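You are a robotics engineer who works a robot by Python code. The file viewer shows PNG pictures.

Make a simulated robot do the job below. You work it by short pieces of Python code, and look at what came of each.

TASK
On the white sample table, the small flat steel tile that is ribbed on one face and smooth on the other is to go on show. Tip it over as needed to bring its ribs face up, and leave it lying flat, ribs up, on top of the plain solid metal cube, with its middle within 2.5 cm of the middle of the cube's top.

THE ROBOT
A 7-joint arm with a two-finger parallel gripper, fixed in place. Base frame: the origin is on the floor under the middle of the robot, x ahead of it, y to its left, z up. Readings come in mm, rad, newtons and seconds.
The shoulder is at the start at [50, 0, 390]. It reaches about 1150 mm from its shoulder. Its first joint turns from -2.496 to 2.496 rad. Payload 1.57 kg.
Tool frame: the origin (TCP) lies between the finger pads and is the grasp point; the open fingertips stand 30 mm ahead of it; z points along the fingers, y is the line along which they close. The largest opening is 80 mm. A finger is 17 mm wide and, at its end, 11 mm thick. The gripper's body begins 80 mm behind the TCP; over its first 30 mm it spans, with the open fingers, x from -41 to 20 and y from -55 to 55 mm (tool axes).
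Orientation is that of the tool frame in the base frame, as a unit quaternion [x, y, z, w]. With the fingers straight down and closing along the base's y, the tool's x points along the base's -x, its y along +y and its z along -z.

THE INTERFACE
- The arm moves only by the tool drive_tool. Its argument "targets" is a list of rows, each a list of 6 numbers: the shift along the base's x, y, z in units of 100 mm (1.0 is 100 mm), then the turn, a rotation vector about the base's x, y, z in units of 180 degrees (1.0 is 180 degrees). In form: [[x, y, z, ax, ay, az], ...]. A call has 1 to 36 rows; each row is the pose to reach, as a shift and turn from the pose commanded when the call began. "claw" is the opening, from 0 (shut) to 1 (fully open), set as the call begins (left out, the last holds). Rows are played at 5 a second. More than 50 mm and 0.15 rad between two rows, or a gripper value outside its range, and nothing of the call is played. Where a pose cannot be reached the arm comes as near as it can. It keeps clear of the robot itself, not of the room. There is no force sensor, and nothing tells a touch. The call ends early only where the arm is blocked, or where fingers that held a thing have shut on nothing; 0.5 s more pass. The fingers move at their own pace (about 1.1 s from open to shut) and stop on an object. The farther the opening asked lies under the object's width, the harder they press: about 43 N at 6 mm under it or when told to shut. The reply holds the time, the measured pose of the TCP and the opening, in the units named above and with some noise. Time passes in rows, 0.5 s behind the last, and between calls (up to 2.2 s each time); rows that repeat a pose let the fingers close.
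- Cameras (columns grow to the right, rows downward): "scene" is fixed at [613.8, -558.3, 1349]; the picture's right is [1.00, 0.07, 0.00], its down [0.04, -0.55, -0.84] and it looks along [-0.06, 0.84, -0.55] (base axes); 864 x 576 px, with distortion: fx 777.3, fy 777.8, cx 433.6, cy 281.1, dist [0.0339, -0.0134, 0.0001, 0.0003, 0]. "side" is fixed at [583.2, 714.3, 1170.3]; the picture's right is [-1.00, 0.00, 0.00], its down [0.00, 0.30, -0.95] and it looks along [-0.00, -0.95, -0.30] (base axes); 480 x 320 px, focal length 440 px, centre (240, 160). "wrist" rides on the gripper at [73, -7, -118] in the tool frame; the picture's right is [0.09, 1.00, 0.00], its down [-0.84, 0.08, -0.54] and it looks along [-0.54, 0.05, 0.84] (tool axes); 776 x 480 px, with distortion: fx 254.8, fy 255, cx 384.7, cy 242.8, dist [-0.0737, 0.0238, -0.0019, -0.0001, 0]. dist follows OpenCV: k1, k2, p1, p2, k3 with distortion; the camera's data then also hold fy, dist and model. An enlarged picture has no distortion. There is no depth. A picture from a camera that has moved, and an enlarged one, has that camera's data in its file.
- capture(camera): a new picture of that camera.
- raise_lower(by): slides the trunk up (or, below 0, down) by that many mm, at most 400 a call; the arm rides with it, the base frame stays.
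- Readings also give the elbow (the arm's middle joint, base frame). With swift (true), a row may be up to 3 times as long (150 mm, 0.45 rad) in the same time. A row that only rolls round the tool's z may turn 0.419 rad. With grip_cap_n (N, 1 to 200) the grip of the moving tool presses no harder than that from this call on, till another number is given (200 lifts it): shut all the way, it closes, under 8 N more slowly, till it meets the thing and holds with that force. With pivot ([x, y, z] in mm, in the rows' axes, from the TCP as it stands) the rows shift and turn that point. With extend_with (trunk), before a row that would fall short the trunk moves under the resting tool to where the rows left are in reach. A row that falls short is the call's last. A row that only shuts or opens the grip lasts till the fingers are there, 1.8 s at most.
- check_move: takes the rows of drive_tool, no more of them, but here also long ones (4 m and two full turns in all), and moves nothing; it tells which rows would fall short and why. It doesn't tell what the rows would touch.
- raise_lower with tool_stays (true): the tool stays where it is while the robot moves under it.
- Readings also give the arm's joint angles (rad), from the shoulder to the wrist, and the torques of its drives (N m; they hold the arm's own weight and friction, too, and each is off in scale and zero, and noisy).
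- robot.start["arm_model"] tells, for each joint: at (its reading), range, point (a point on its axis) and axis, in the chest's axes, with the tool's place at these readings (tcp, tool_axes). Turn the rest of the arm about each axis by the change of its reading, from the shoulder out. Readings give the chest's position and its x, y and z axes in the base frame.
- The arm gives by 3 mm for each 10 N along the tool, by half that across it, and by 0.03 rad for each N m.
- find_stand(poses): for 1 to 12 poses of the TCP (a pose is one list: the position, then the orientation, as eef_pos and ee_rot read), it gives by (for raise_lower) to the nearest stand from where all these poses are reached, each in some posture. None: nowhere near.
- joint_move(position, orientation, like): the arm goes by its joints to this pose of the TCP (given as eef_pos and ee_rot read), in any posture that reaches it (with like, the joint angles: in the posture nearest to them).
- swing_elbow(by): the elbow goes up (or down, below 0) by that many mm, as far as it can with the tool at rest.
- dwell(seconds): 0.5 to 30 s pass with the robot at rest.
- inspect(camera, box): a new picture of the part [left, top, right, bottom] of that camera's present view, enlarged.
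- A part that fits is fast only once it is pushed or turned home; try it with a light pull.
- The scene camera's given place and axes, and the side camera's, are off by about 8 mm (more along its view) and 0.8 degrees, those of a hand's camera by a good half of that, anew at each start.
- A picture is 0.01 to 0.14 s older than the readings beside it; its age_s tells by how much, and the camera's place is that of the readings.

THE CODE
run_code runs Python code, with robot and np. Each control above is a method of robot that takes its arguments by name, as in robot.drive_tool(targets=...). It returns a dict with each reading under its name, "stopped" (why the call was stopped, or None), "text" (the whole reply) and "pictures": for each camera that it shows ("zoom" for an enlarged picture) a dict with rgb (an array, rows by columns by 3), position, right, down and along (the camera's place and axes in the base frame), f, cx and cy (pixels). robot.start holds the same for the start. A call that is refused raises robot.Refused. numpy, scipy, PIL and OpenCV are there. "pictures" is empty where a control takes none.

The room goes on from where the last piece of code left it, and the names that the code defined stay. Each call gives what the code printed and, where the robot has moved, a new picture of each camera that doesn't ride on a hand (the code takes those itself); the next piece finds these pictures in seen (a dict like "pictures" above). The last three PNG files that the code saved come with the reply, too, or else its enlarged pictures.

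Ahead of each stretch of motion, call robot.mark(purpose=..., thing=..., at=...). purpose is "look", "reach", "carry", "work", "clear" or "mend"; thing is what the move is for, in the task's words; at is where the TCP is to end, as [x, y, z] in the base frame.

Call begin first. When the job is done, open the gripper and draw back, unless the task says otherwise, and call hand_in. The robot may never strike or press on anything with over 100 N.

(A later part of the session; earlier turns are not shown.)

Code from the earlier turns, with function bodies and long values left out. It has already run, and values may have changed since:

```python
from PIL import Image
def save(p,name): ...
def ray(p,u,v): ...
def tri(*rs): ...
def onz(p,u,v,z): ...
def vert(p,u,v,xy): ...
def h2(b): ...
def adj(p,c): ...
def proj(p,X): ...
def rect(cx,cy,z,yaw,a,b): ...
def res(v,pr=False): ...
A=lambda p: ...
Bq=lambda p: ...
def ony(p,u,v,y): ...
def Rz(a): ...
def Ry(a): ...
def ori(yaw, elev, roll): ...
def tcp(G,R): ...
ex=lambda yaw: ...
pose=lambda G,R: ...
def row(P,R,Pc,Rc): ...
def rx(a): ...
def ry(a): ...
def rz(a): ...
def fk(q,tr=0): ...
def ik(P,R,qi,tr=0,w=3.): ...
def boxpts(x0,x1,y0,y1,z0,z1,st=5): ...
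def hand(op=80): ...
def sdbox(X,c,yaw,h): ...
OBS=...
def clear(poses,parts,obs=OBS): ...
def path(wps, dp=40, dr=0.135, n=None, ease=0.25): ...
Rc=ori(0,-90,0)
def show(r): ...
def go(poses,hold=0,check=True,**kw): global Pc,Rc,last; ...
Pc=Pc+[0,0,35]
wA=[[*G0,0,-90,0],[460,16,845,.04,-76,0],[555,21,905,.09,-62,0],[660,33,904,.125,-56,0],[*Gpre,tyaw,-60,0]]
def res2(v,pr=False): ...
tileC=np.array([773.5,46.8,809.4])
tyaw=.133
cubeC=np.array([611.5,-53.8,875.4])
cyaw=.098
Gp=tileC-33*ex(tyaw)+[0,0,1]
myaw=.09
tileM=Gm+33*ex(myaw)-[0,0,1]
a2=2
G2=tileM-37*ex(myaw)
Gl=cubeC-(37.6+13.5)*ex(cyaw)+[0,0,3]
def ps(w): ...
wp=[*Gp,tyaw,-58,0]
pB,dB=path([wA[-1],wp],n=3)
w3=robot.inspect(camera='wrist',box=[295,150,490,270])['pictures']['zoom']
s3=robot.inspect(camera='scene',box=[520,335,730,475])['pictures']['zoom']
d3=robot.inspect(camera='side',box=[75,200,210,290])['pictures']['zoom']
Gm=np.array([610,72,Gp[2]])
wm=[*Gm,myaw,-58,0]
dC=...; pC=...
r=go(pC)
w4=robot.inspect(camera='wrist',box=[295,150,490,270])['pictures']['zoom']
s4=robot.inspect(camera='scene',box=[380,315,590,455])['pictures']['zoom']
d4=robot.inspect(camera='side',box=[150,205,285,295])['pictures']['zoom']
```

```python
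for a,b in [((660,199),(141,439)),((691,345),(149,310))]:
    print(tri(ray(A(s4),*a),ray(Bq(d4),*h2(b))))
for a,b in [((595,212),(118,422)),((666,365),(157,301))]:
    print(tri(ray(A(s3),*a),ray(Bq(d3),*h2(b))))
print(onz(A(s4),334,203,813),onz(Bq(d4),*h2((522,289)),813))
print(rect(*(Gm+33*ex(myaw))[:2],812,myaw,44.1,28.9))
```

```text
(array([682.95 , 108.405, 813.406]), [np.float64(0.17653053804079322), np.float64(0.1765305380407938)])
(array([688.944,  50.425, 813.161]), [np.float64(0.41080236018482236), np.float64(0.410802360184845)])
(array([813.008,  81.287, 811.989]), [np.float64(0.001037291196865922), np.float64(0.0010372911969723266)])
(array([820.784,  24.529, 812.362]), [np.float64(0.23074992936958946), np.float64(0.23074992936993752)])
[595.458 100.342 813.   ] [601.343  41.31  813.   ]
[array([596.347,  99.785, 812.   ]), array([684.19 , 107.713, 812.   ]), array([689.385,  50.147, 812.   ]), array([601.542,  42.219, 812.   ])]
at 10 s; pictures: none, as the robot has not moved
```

```python
tileM=np.array([642.5,75.1,809.2]); myaw2=.092
G2=tileM-37*ex(myaw2); w2p=[*G2,myaw2,-a2,0]
wm2=[*(Gm-[0,0,1.2]),myaw,-58,0]
pD,dD=path([wm2,w2p]); print(len(pD),clear(dD,hand(72)))
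robot.mark(purpose='reach',thing='ribbed steel tile (level grip for turning it over)',at=[float(x) for x in pD[-1][0]])
p0=ps(np.array(wm2))
r=go([p0,p0]+pD,claw=0.9)
w5=robot.inspect(camera='wrist',box=[275,130,510,290])['pictures']['zoom']; save(w5,'a.png')
s5=robot.inspect(camera='scene',box=[380,315,590,455])['pictures']['zoom']; save(s5,'b.png')
d5=robot.inspect(camera='side',box=[150,205,285,295])['pictures']['zoom']; Image.fromarray(d5['rgb']).resize((960,640),Image.LANCZOS).save('c.png')
```

```text
10 {('fing', 'cube'): (39.6, 0), ('fing', 'table'): (5.2, 21), ('body', 'cube'): (38.0, 3), ('body', 'table'): (21.2, 99)}
None | clock: 13.6 ; eef_pos: [585.7, 69.5, 809.5] ; ee_rot: [-0.034, 0.719, 0.03, 0.693] ; gripper_width: 71.8 ; joint angles: [-0.18, -0.08, -0.122, 0.635, 0.033, -0.225, 0.209] ; joint torques: [1.22, -9.69, 0.81, -7.63, 0.28, -1.14, -0.08] ; elbow: [139.2, 56.5, 958.1] ; joints allow a turn about the tool's z of: [4.014, 0.0] ; trunk travel left (down, up): [-145.0, 65.0] ; chest position: [-0.7, 0.9, 510.2] ; chest axes: [[1.0, 0.0, -0.0002], [0.0, 1.0, -0.0013], [0.0002, 0.0013, 1.0]]
err [-0.053 -0.365 -0.398] [-0.004  0.002 -0.001]
at 14 s; pictures: scene, side, a.png, b.png, c.png
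```

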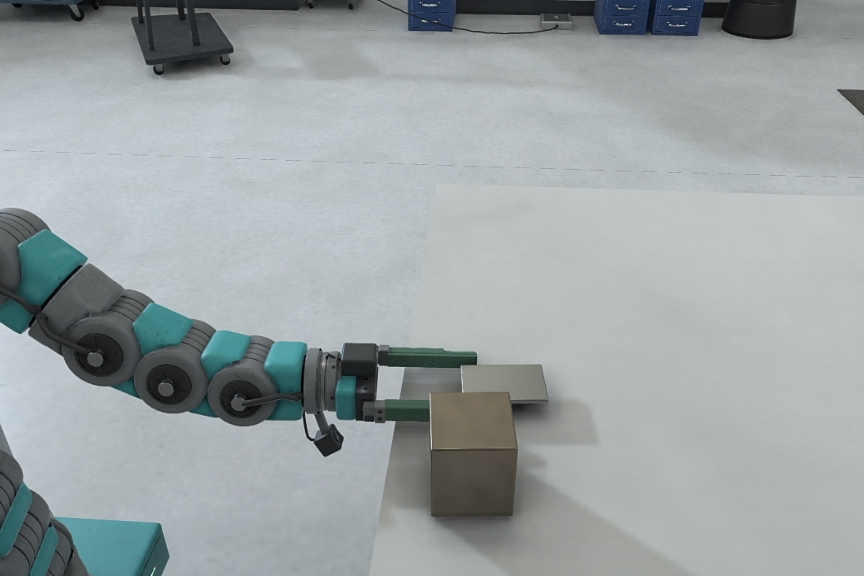

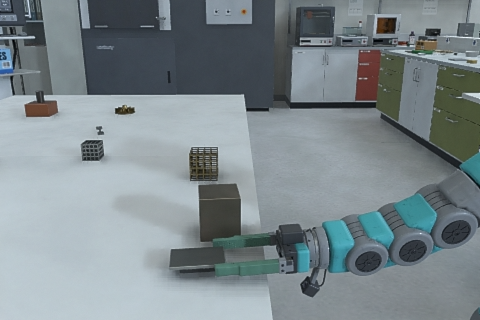

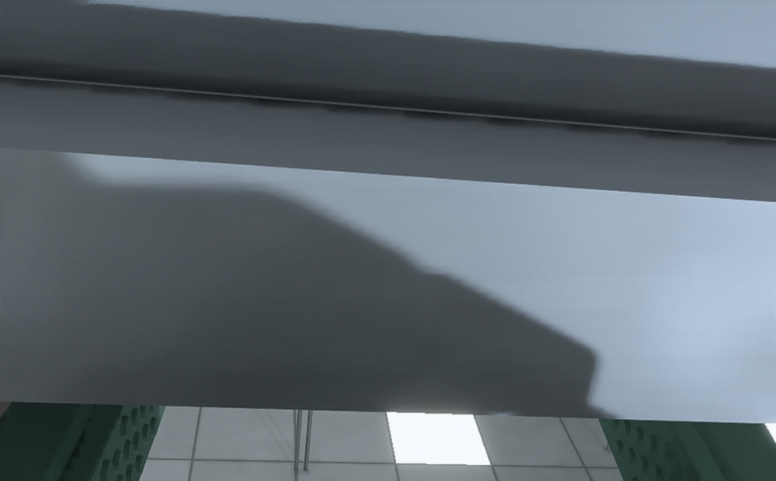

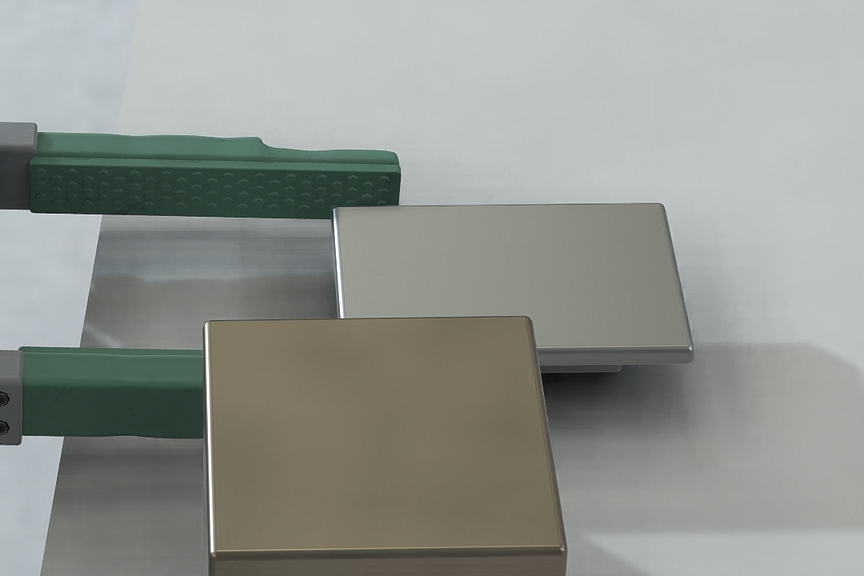

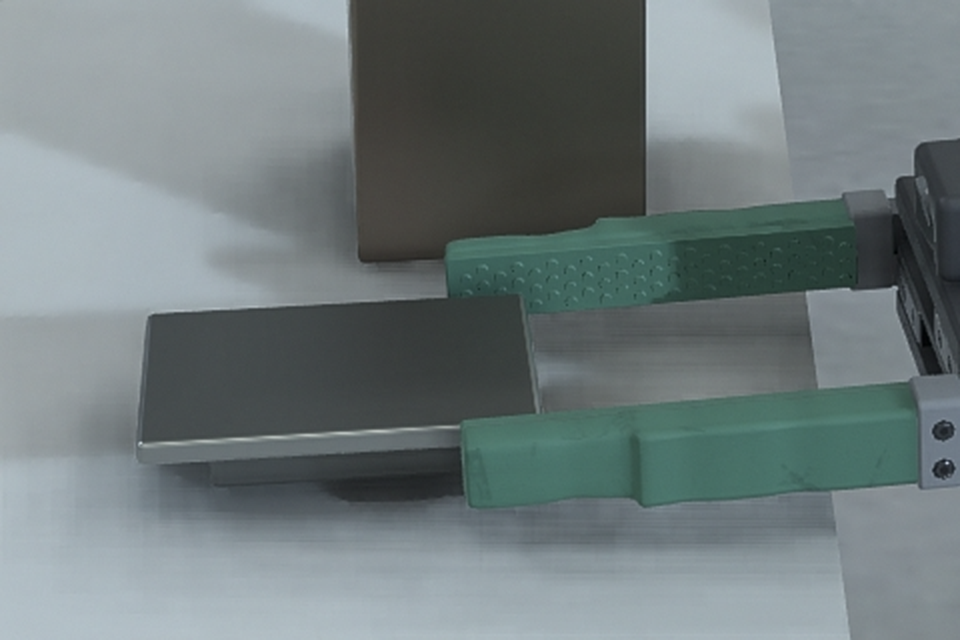

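```python
pts=[]
for a,b in [((661,204),(140,444)),((691,350),(148,315))]:
    t=tri(ray(A(s5),*a),ray(Bq(d5),*h2(b))); print(t); pts.append(t[0])
zz=np.mean([p[2] for p in pts]); pts+= [onz(Bq(d5),*h2((520,295)),zz),onz(A(s5),335,208,zz)]
print(np.array(pts),np.mean(pts,0))
tM=np.mean(pts,0)-[0,0,2.7]
Pg,Rg=Pc.copy(),Rc
tw=np.r_[boxpts(-45,45,-30,30,-3,3),boxpts(-30,30,-15,15,-18.5,-3)]@rz(myaw2).T+tM
tileT=Rg.inv().apply(tw-Pg); print('tile centre in tool',Rg.inv().apply(tM-Pg))
parts=hand(60); parts['tile']=tileT
Gl=cubeC-(37.6+13.5)*ex(cyaw)+[0,0,3]
wE=[w2p,[*(G2+[0,0,30]),myaw2,-a2,6],[598,58,880,myaw2,-a2,45],[585,22,912,myaw2,-1,95],[570,-30,917,cyaw,0,145],[*(Gl+[0,0,14]),cyaw,a2,180]]
pE,dE=path(wE,dr=0.145,dp=25); print(len(pE),clear(dE[8:],parts)); print(clear(dE[:8],parts))
rows=[row(P,R,Pc,Rc) for P,R in pE]; print(np.array(rows))
print(robot.check_move(targets=rows)['text'])
wl=[*Gl,cyaw,a2,180]
wF=[wl,[*(Gl-25*ex(cyaw)+[0,0,8]),cyaw,-4,180],[*(Gl-75*ex(cyaw)+[0,0,45]),cyaw,-18,180]]
pF,dF=path(wF)
print(robot.check_move(targets=rows+[row(P,R,Pc,Rc) for P,R in [ps(np.array(wl))]+pF])['text'])
```

```text
(array([683.299, 108.077, 811.971]), [np.float64(0.1647242885670655), np.float64(0.16472428856736124)])
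(array([689.165,  50.215, 811.706]), [np.float64(0.5277995851052812), np.float64(0.5277995851052433)])
[[683.299 108.077 811.971]
 [689.165  50.215 811.706]
 [601.819  42.12  811.838]
 [595.781  99.676 811.838]] [642.516  75.022 811.838]
tile centre in tool [-1.23  -0.079 56.989]
25 {('fing', 'cube'): (9.8, 91), ('body', 'table'): (37.5, 0), ('tile', 'cube'): (14.6, 91), ('tile', 'table'): (35.0, 0)}
{('fing', 'table'): (9.5, 0), ('body', 'table'): (21.1, 0), ('tile', 'table'): (-0.3, 0)}
[[ 0.     0.     0.05   0.004  0.    -0.   ]
 [ 0.     0.     0.2    0.018  0.002 -0.001]
 [-0.003 -0.004  0.387  0.057  0.005 -0.002]
 [-0.016 -0.026  0.495  0.103  0.009 -0.004]
 [-0.033 -0.056  0.571  0.148  0.014 -0.005]
 [-0.053 -0.091  0.633  0.193  0.018 -0.007]
 [-0.072 -0.128  0.693  0.238  0.022 -0.008]
 [-0.091 -0.169  0.759  0.284  0.026 -0.01 ]
 [-0.111 -0.219  0.826  0.329  0.03  -0.011]
 [-0.132 -0.276  0.889  0.374  0.033 -0.012]
 [-0.154 -0.338  0.945  0.42   0.036 -0.013]
 [-0.176 -0.404  0.989  0.465  0.04  -0.013]
 [-0.199 -0.473  1.019  0.51   0.043 -0.014]
 [-0.222 -0.546  1.033  0.556  0.047 -0.014]
 [-0.246 -0.628  1.045  0.601  0.051 -0.014]
 [-0.271 -0.717  1.055  0.646  0.056 -0.014]
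 [-0.297 -0.809  1.063  0.691  0.06  -0.014]
 [-0.322 -0.899  1.069  0.737  0.065 -0.014]
 [-0.346 -0.983  1.071  0.782  0.07  -0.014]
 [-0.369 -1.059  1.065  0.827  0.075 -0.013]
 [-0.392 -1.13   1.026  0.872  0.079 -0.011]
 [-0.413 -1.197  0.962  0.917  0.084 -0.008]
 [-0.434 -1.258  0.886  0.96   0.09  -0.004]
 [-0.446 -1.294  0.835  0.987  0.094 -0.001]
 [-0.45  -1.306  0.818  0.995  0.095  0.   ]]
every row is in reach
every row is in reach
at 14 s; pictures: scene, side
```

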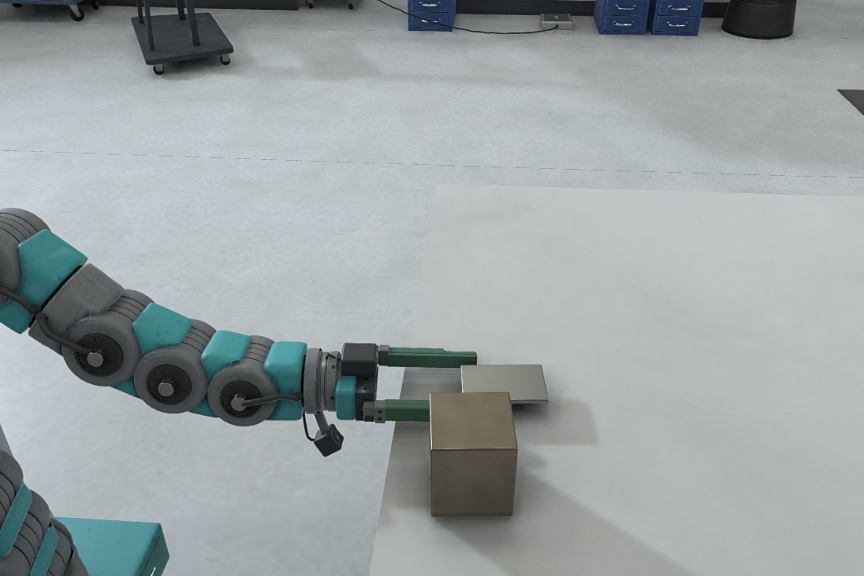

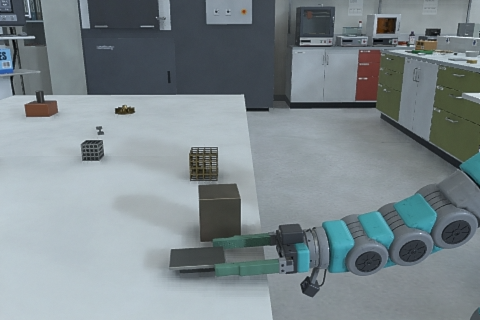

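```python
wE=[w2p,[*(G2+[0,0,30]),myaw2,-a2,6],[598,58,882,myaw2,-a2,45],[585,22,916,myaw2,-1,95],[570,-30,922,cyaw,0,145],[*(Gl+[0,0,18]),cyaw,a2,180]]
pE,dE=path(wE,dr=0.145,dp=25); print(len(pE),clear(dE[8:],parts))
r=go([(Pc,Rc)],check=False,claw=0)
if 56<r['gripper_width']<62:
    robot.mark(purpose='carry',thing='ribbed steel tile (turn it ribs up and lay it on the plain metal cube)',at=[float(x) for x in ps(np.array(wl))[0]])
    r=go(pE)
w6=robot.inspect(camera='wrist',box=[275,100,530,280])['pictures']['zoom']; save(w6,'a.png')
s6=robot.inspect(camera='scene',box=[350,345,560,485])['pictures']['zoom']; save(s6,'b.png')
d6=robot.inspect(camera='side',box=[175,150,295,230])['pictures']['zoom']; Image.fromarray(d6['rgb']).resize((960,640),Image.LANCZOS).save('c.png')
```

```text
25 {('fing', 'cube'): (13.7, 91), ('body', 'table'): (37.7, 0), ('tile', 'cube'): (18.6, 91), ('tile', 'table'): (35.3, 0)}
None | clock: 15.3 ; eef_pos: [586.1, 69.5, 809.0] ; ee_rot: [-0.032, 0.72, 0.031, 0.692] ; gripper_width: 59.8 ; joint angles: [-0.176, -0.08, -0.119, 0.634, 0.03, -0.225, 0.209] ; joint torques: [1.14, -14.96, 0.36, -14.94, 0.46, -4.07, -0.1] ; elbow: [133.1, 54.0, 952.7] ; joints allow a turn about the tool's z of: [4.014, 0.0] ; trunk travel left (down, up): [-145.0, 65.0] ; chest position: [-0.6, 1.0, 510.2] ; chest axes: [[1.0, 0.0, -0.0004], [0.0, 1.0, -0.0013], [0.0004, 0.0013, 1.0]]
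err [ 0.347 -0.365 -0.898] [-0.     0.005 -0.003]
None | clock: 21.3 ; eef_pos: [540.7, -61.0, 895.1] ; ee_rot: [0.696, 0.034, 0.717, -0.034] ; gripper_width: 59.8 ; joint angles: [0.279, -0.127, 0.63, 0.602, 0.499, -0.138, 1.541] ; joint torques: [0.42, -18.06, -1.63, -11.12, -1.44, 0.4, -0.11] ; elbow: [70.6, -186.7, 877.3] ; joints allow a turn about the tool's z of: [1.396, -3.316] ; trunk travel left (down, up): [-145.0, 65.0] ; chest position: [-0.6, 0.4, 510.4] ; chest axes: [[1.0, 0.0, -0.0003], [0.0, 1.0, -0.0001], [0.0003, 0.0001, 1.0]]
err [-0.053 -0.245 -0.602] [-0.002  0.005 -0.002]
at 21 s; pictures: scene, side, a.png, b.png, c.png
```

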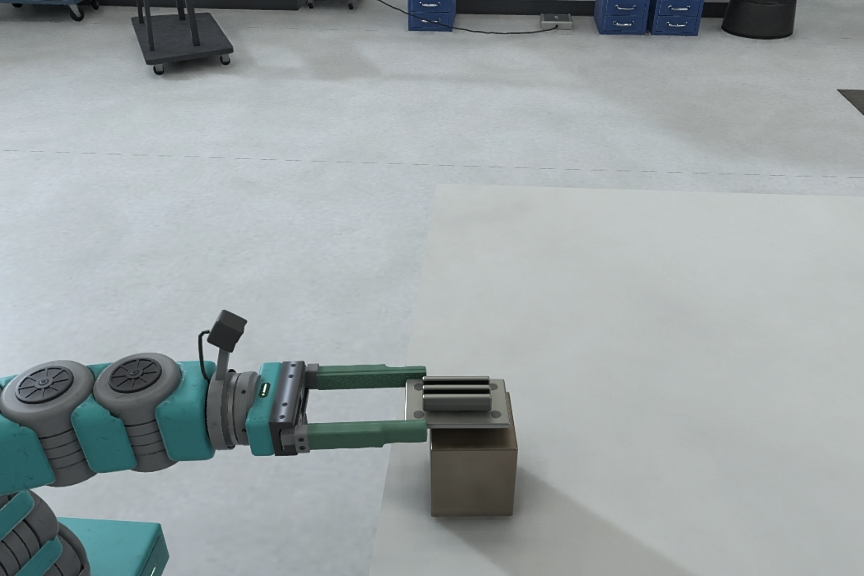

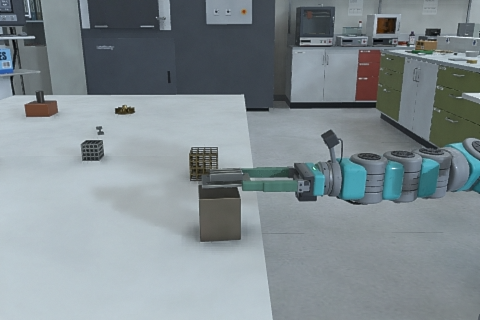

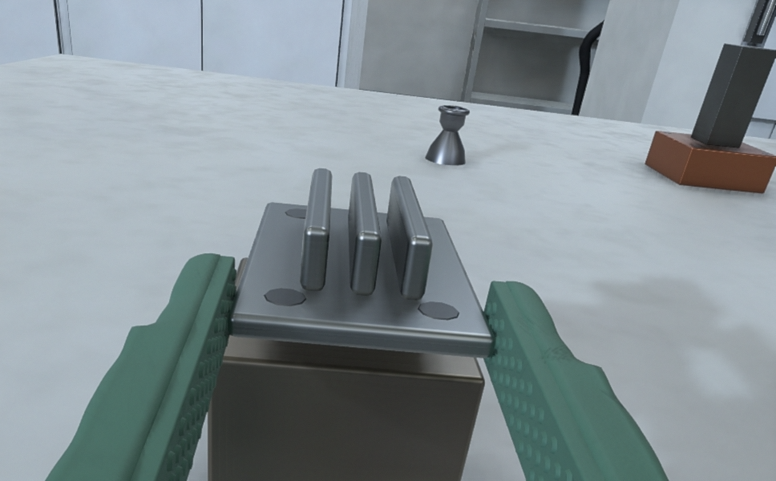

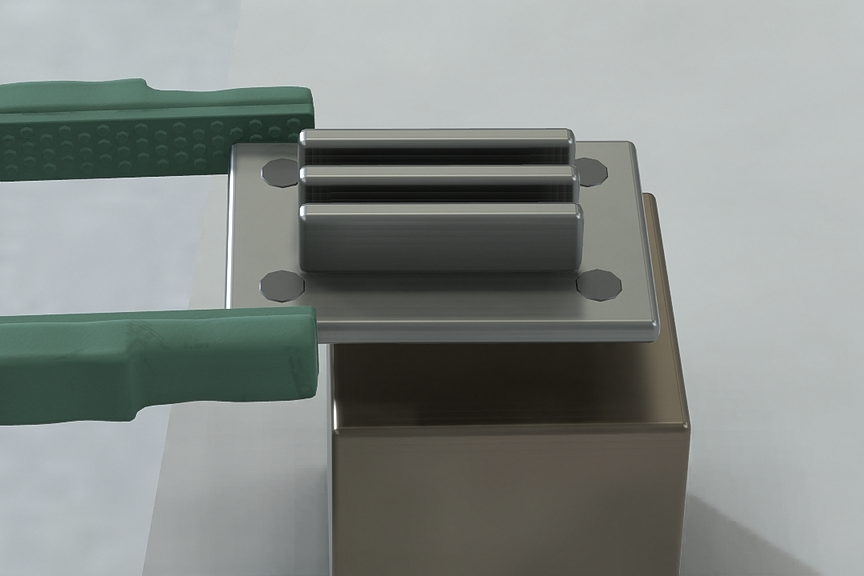

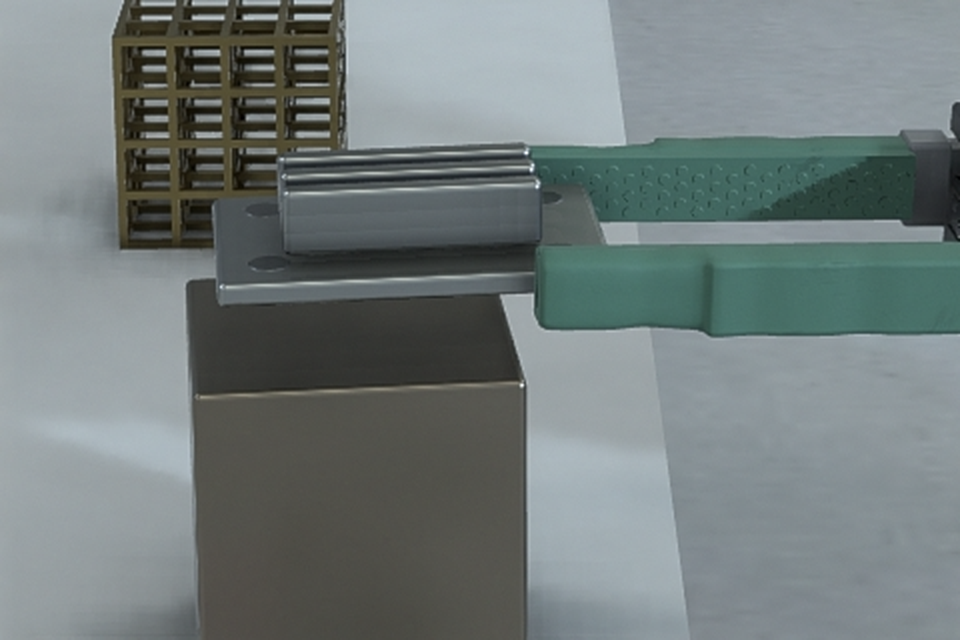

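```python
T_=lambda a,b:tri(ray(A(s6),*a),ray(Bq(d6),*h2(b)))
f1=T_((632,142),(221,286)); f2=T_((655,322),(214,201)); print('tile far corners',f1,f2)
print('bottom',vert(Bq(d6),*h2((221,305)),f1[0][:2]+[0,.7]),vert(A(s6),654,342,f2[0][:2]-[0,.7]))
zz=(f1[0][2]+f2[0][2])/2
print('near corners',onz(A(s6),233,143,zz),onz(Bq(d6),*h2((583,186)),zz))
print('rib tops',T_((572,130),(285,192)),T_((303,130),(537,182)),T_((580,207),(281,157)),T_((303,208),(527,146)))
print('cube',T_((652,194),(197,396)),T_((686,426),(189,281)),onz(A(s6),335,431,875.1),onz(Bq(d6),*h2((522,383)),875.1))
def tiph(p,uv,sg):
    o,d=ray(p,*uv); n=Rc.apply([0,1,0]); X=o+d*((Pc+n*sg*30-o)@n)/(d@n); return X,(X-cubeC)@ex(cyaw)
print('tips',tiph(A(s6),(314,113),-1),tiph(A(s6),(317,307),1),tiph(Bq(d6),h2((535,250)),-1))
```

```text
tile far corners (array([638.709, -23.143, 897.844]), [np.float64(0.046921206485556505), np.float64(0.04692120648519214)]) (array([643.964, -80.137, 897.93 ]), [np.float64(0.3776517864072697), np.float64(0.37765178640735764)])
bottom [638.828 -22.434 893.586] [643.637 -80.821 892.937]
near corners [550.75  -30.404 897.887] [555.969 -89.463 897.887]
rib tops (array([625.038, -39.721, 914.187]), [np.float64(0.08118484311180078), np.float64(0.08118484311158336)]) (array([567.751, -44.576, 914.501]), [np.float64(0.06372112262098388), np.float64(0.06372112262101391)]) (array([627.205, -64.438, 914.222]), [np.float64(0.046748058980004635), np.float64(0.04674805898019387)]) (array([569.845, -69.786, 914.726]), [np.float64(0.11094377916736474), np.float64(0.11094377916736808)])
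cube (array([644.176, -14.007, 875.207]), [np.float64(0.06833133986159581), np.float64(0.06833133986126597)]) (array([651.339, -86.523, 875.218]), [np.float64(0.16307225386270105), np.float64(0.16307225386291482)]) [578.46  -93.558 875.1  ] [571.65  -20.449 875.1  ]
tips (array([568.546, -27.878, 905.494]), np.float64(-40.211699627491534)) (array([574.348, -87.597, 903.939]), np.float64(-40.280230423087986)) (array([568.561, -27.877, 904.143]), np.float64(-40.1969123566943))
at 21 s; pictures: none, as the robot has not moved
```

```python
Gl2=Gl+[0,0.6,-0.2]; wl=[*Gl2,cyaw,a2,180]
pG,dG=path([wE[-1],wl],n=4)
r=go(pG)
w7=robot.inspect(camera='wrist',box=[275,100,530,280])['pictures']['zoom']; save(w7,'a.png')
s7=robot.inspect(camera='scene',box=[350,345,560,485])['pictures']['zoom']; save(s7,'b.png')
d7=robot.inspect(camera='side',box=[175,150,295,230])['pictures']['zoom']; Image.fromarray(d7['rgb']).resize((960,640),Image.LANCZOS).save('c.png')
```

```text
None | clock: 22.4 ; eef_pos: [540.5, -60.1, 878.5] ; ee_rot: [0.694, 0.034, 0.718, -0.034] ; gripper_width: 59.8 ; joint angles: [0.356, -0.117, 0.625, 0.621, 0.314, -0.136, 1.723] ; joint torques: [0.93, -17.32, -1.22, -9.56, -1.24, -0.49, -0.09] ; elbow: [68.8, -184.1, 875.2] ; joints allow a turn about the tool's z of: [1.222, -2.793] ; trunk travel left (down, up): [-145.0, 65.0] ; chest position: [-0.0, 0.7, 508.5] ; chest axes: [[1.0, 0.0, -0.0003], [0.0, 1.0, -0.0002], [0.0003, 0.0002, 1.0]]
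err [-0.253  0.055  0.998] [-0.002  0.001 -0.002]
at 22 s; pictures: scene, side, a.png, b.png, c.png
```

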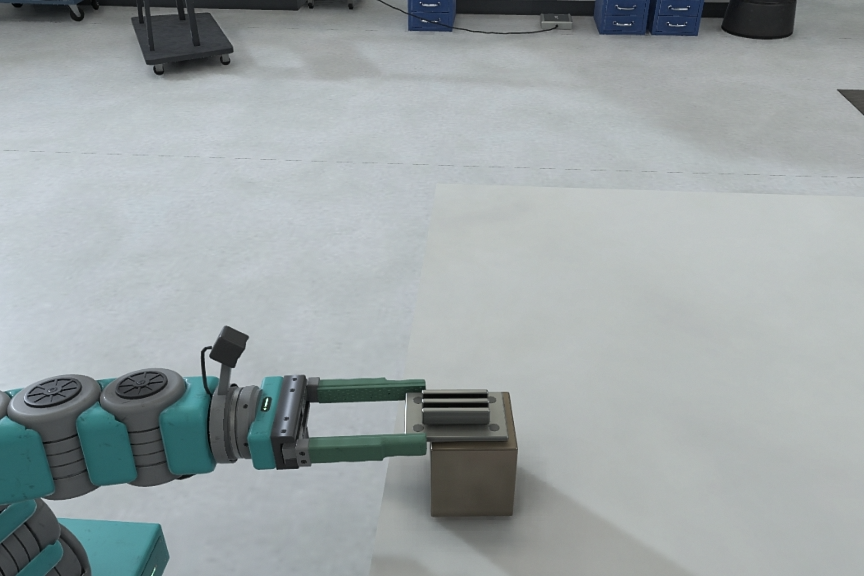

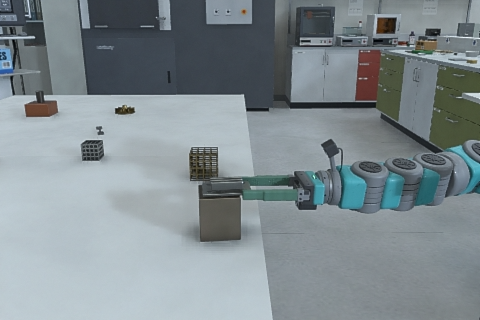

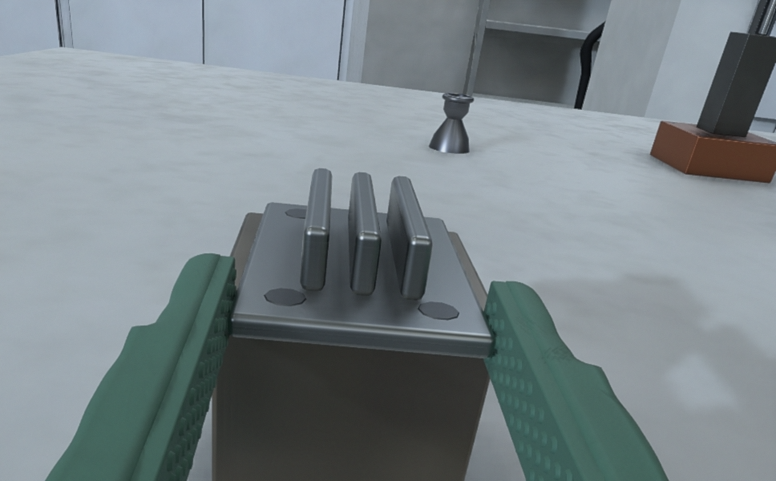

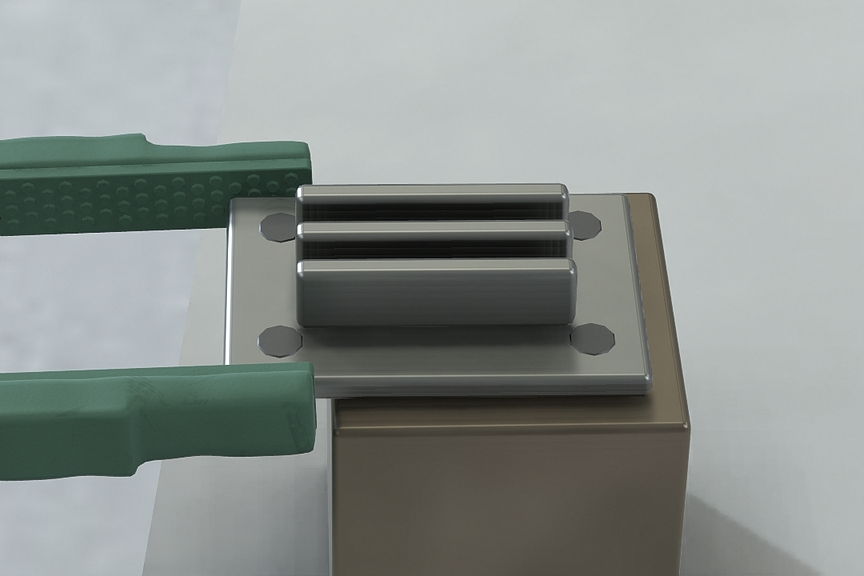

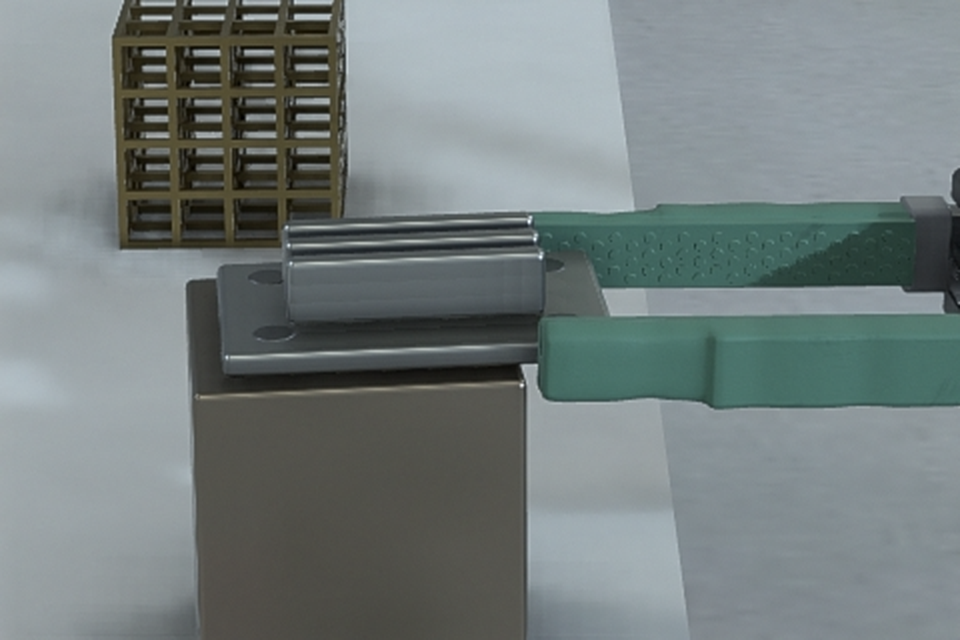

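```python
T_=lambda a,b:tri(ray(A(s7),*a),ray(Bq(d7),*h2(b)))
f1=T_((625,196),(226,357)); f2=T_((648,376),(220,267)); print(f1,f2)
gap=(f1[0][2]+f2[0][2])/2-880.5; print('gap',gap)
wF=[wl,[*(Gl2-25*ex(cyaw)+[0,0,8]),cyaw,-4,180],[*(Gl2-105*ex(cyaw)+[0,0,60]),cyaw,-22,180]]
pF,dF=path(wF,dp=30)
ob=dict(OBS); ob['tile']=(cubeC-14*ex(cyaw)+[0,0,11],cyaw,np.array([45,30,11.]))
print(len(pF),clear(dF,hand(80),ob))
t=robot.check_move(targets=[row(P,R,Pc,Rc) for P,R in pF])['text']; print(t)
if gap<1.6 and t.startswith('every'):
    robot.mark(purpose='clear',thing='ribbed steel tile on the cube',at=[float(x) for x in pF[-1][0]])
    r=go([(Pc,Rc)],check=False,claw=1)
    if r['gripper_width']>75: r=go(pF)
w8=robot.inspect(camera='wrist',box=[275,60,530,240])['pictures']['zoom']; save(w8,'a.png')
s8=robot.inspect(camera='scene',box=[350,345,560,485])['pictures']['zoom']; save(s8,'b.png')
d8=robot.inspect(camera='side',box=[175,150,295,230])['pictures']['zoom']; Image.fromarray(d8['rgb']).resize((960,640),Image.LANCZOS).save('c.png')
```

```text
(array([637.961, -22.104, 881.225]), [np.float64(0.07240268956374327), np.float64(0.07240268956378304)]) (array([643.138, -79.032, 881.566]), [np.float64(0.1611140631264677), np.float64(0.1611140631263451)])
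gap 0.8956708611718796
7 {('fing', 'cube'): (3.6, 0), ('fing', 'tile'): (9.4, 0)}
every row is in reach
None | clock: 23.6 ; eef_pos: [541.0, -59.4, 877.8] ; ee_rot: [0.694, 0.034, 0.719, -0.033] ; gripper_width: 79.4 ; joint angles: [0.361, -0.115, 0.627, 0.623, 0.312, -0.136, 1.719] ; joint torques: [0.96, -8.97, -2.17, -3.85, -0.81, -0.11, -0.08] ; elbow: [70.2, -185.5, 870.9] ; joints allow a turn about the tool's z of: [1.222, -2.793] ; trunk travel left (down, up): [-145.0, 65.0] ; chest position: [-0.2, 0.7, 508.6] ; chest axes: [[1.0, 0.0, 0.0001], [0.0, 1.0, -0.0002], [-0.0001, 0.0002, 1.0]]
err [0.247 0.755 0.298] [-0.003 -0.001 -0.003]
None | clock: 26.2 ; eef_pos: [438.2, -68.2, 944.9] ; ee_rot: [0.827, 0.04, 0.56, -0.025] ; gripper_width: 79.4 ; joint angles: [0.49, -0.173, 0.094, 0.476, 0.56, 0.257, 2.356] ; joint torques: [0.98, -3.51, 0.22, -8.92, 1.02, -0.84, -0.11] ; elbow: [-20.0, -9.9, 1014.8] ; joints allow a turn about the tool's z of: [0.0, -6.283] ; trunk travel left (down, up): [-145.0, 65.0] ; chest position: [-0.9, 0.7, 510.0] ; chest axes: [[1.0, 0.0, 0.0007], [0.0, 1.0, -0.0009], [-0.0007, 0.0009, 1.0]]
err [ 0.506  2.088 -0.792] [-0.003 -0.004 -0.004]
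at 26 s; pictures: scene, side, a.png, b.png, c.png
```

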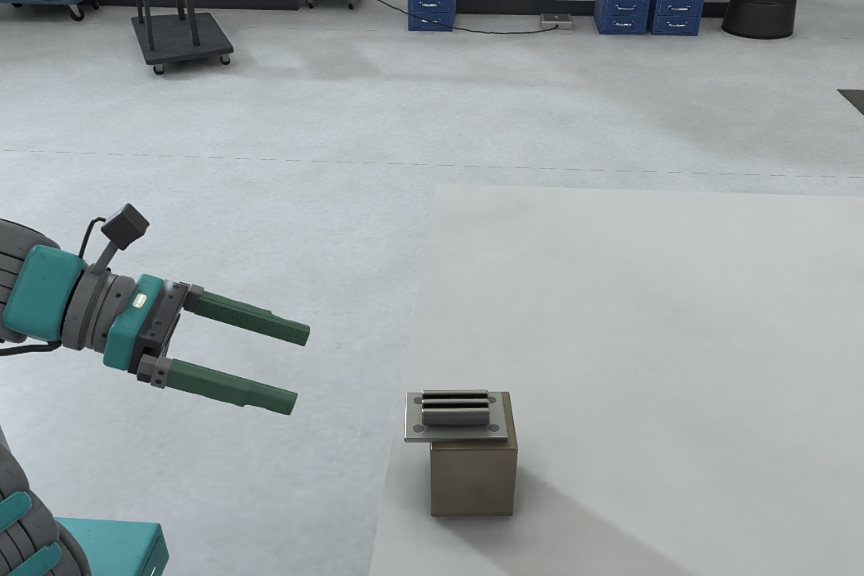

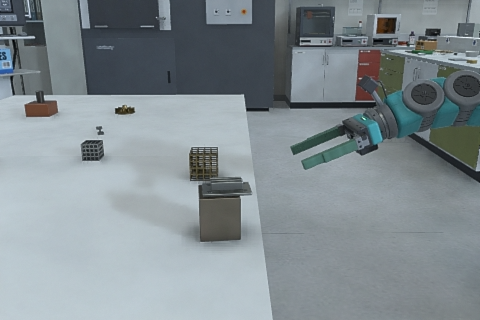

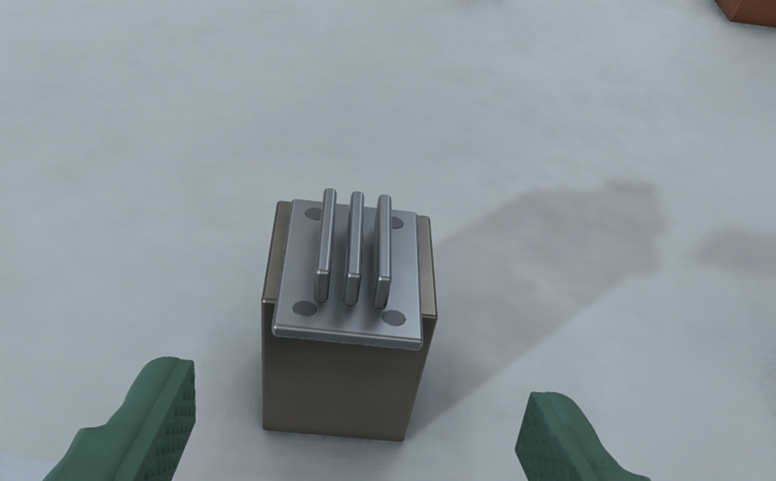

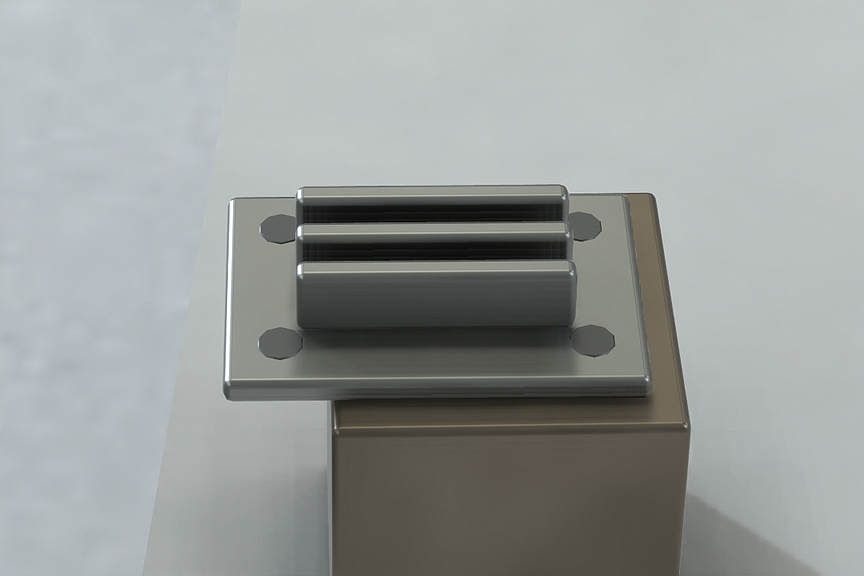

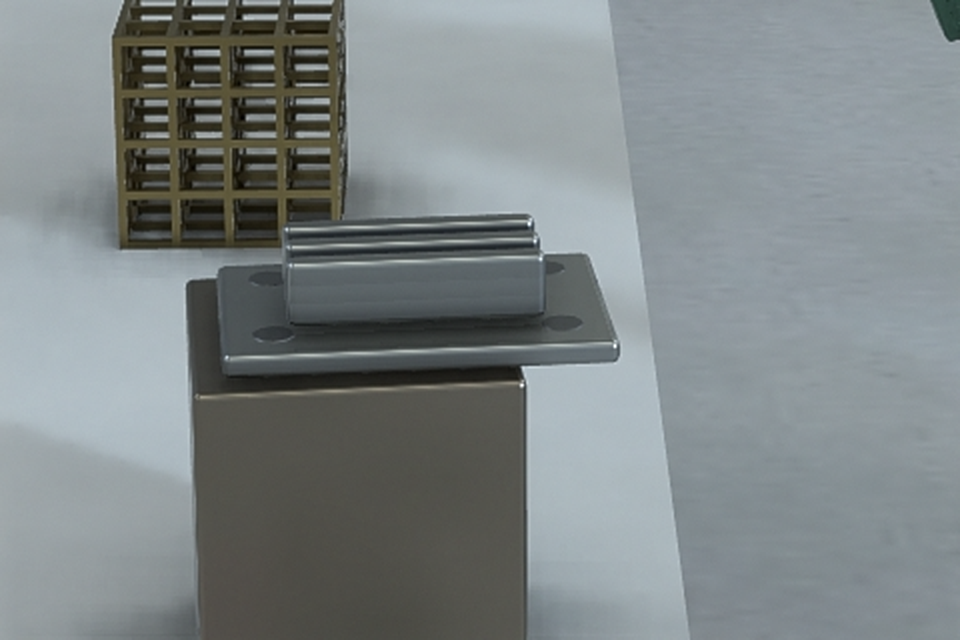

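```python
T_=lambda a,b:tri(ray(A(s8),*a),ray(Bq(d8),*h2(b)))[0]
tc=np.array([T_((625,197),(226,358)),T_((648,378),(220,269)),T_((226,383),(585,255)),T_((232,199),(616,343))])
cc=np.array([T_((652,194),(197,396)),T_((686,426),(189,281)),onz(A(s8),335,431,875.2),onz(Bq(d8),*h2((522,383)),875.2)])
print(tc,cc,tc.mean(0)-cc.mean(0),np.linalg.norm((tc.mean(0)-cc.mean(0))[:2]))
```

```text
[[637.972 -22.146 880.967]
 [643.16  -79.076 881.039]
 [555.313 -87.365 880.943]
 [550.155 -29.649 880.928]] [[644.176 -14.007 875.207]
 [651.339 -86.523 875.218]
 [578.468 -93.657 875.2  ]
 [571.653 -20.206 875.2  ]] [-14.759  -0.961   5.763] 14.790051694470861
at 26 s; pictures: none, as the robot has not moved
```

Request:
hand_in()

```text
Handed in.
```

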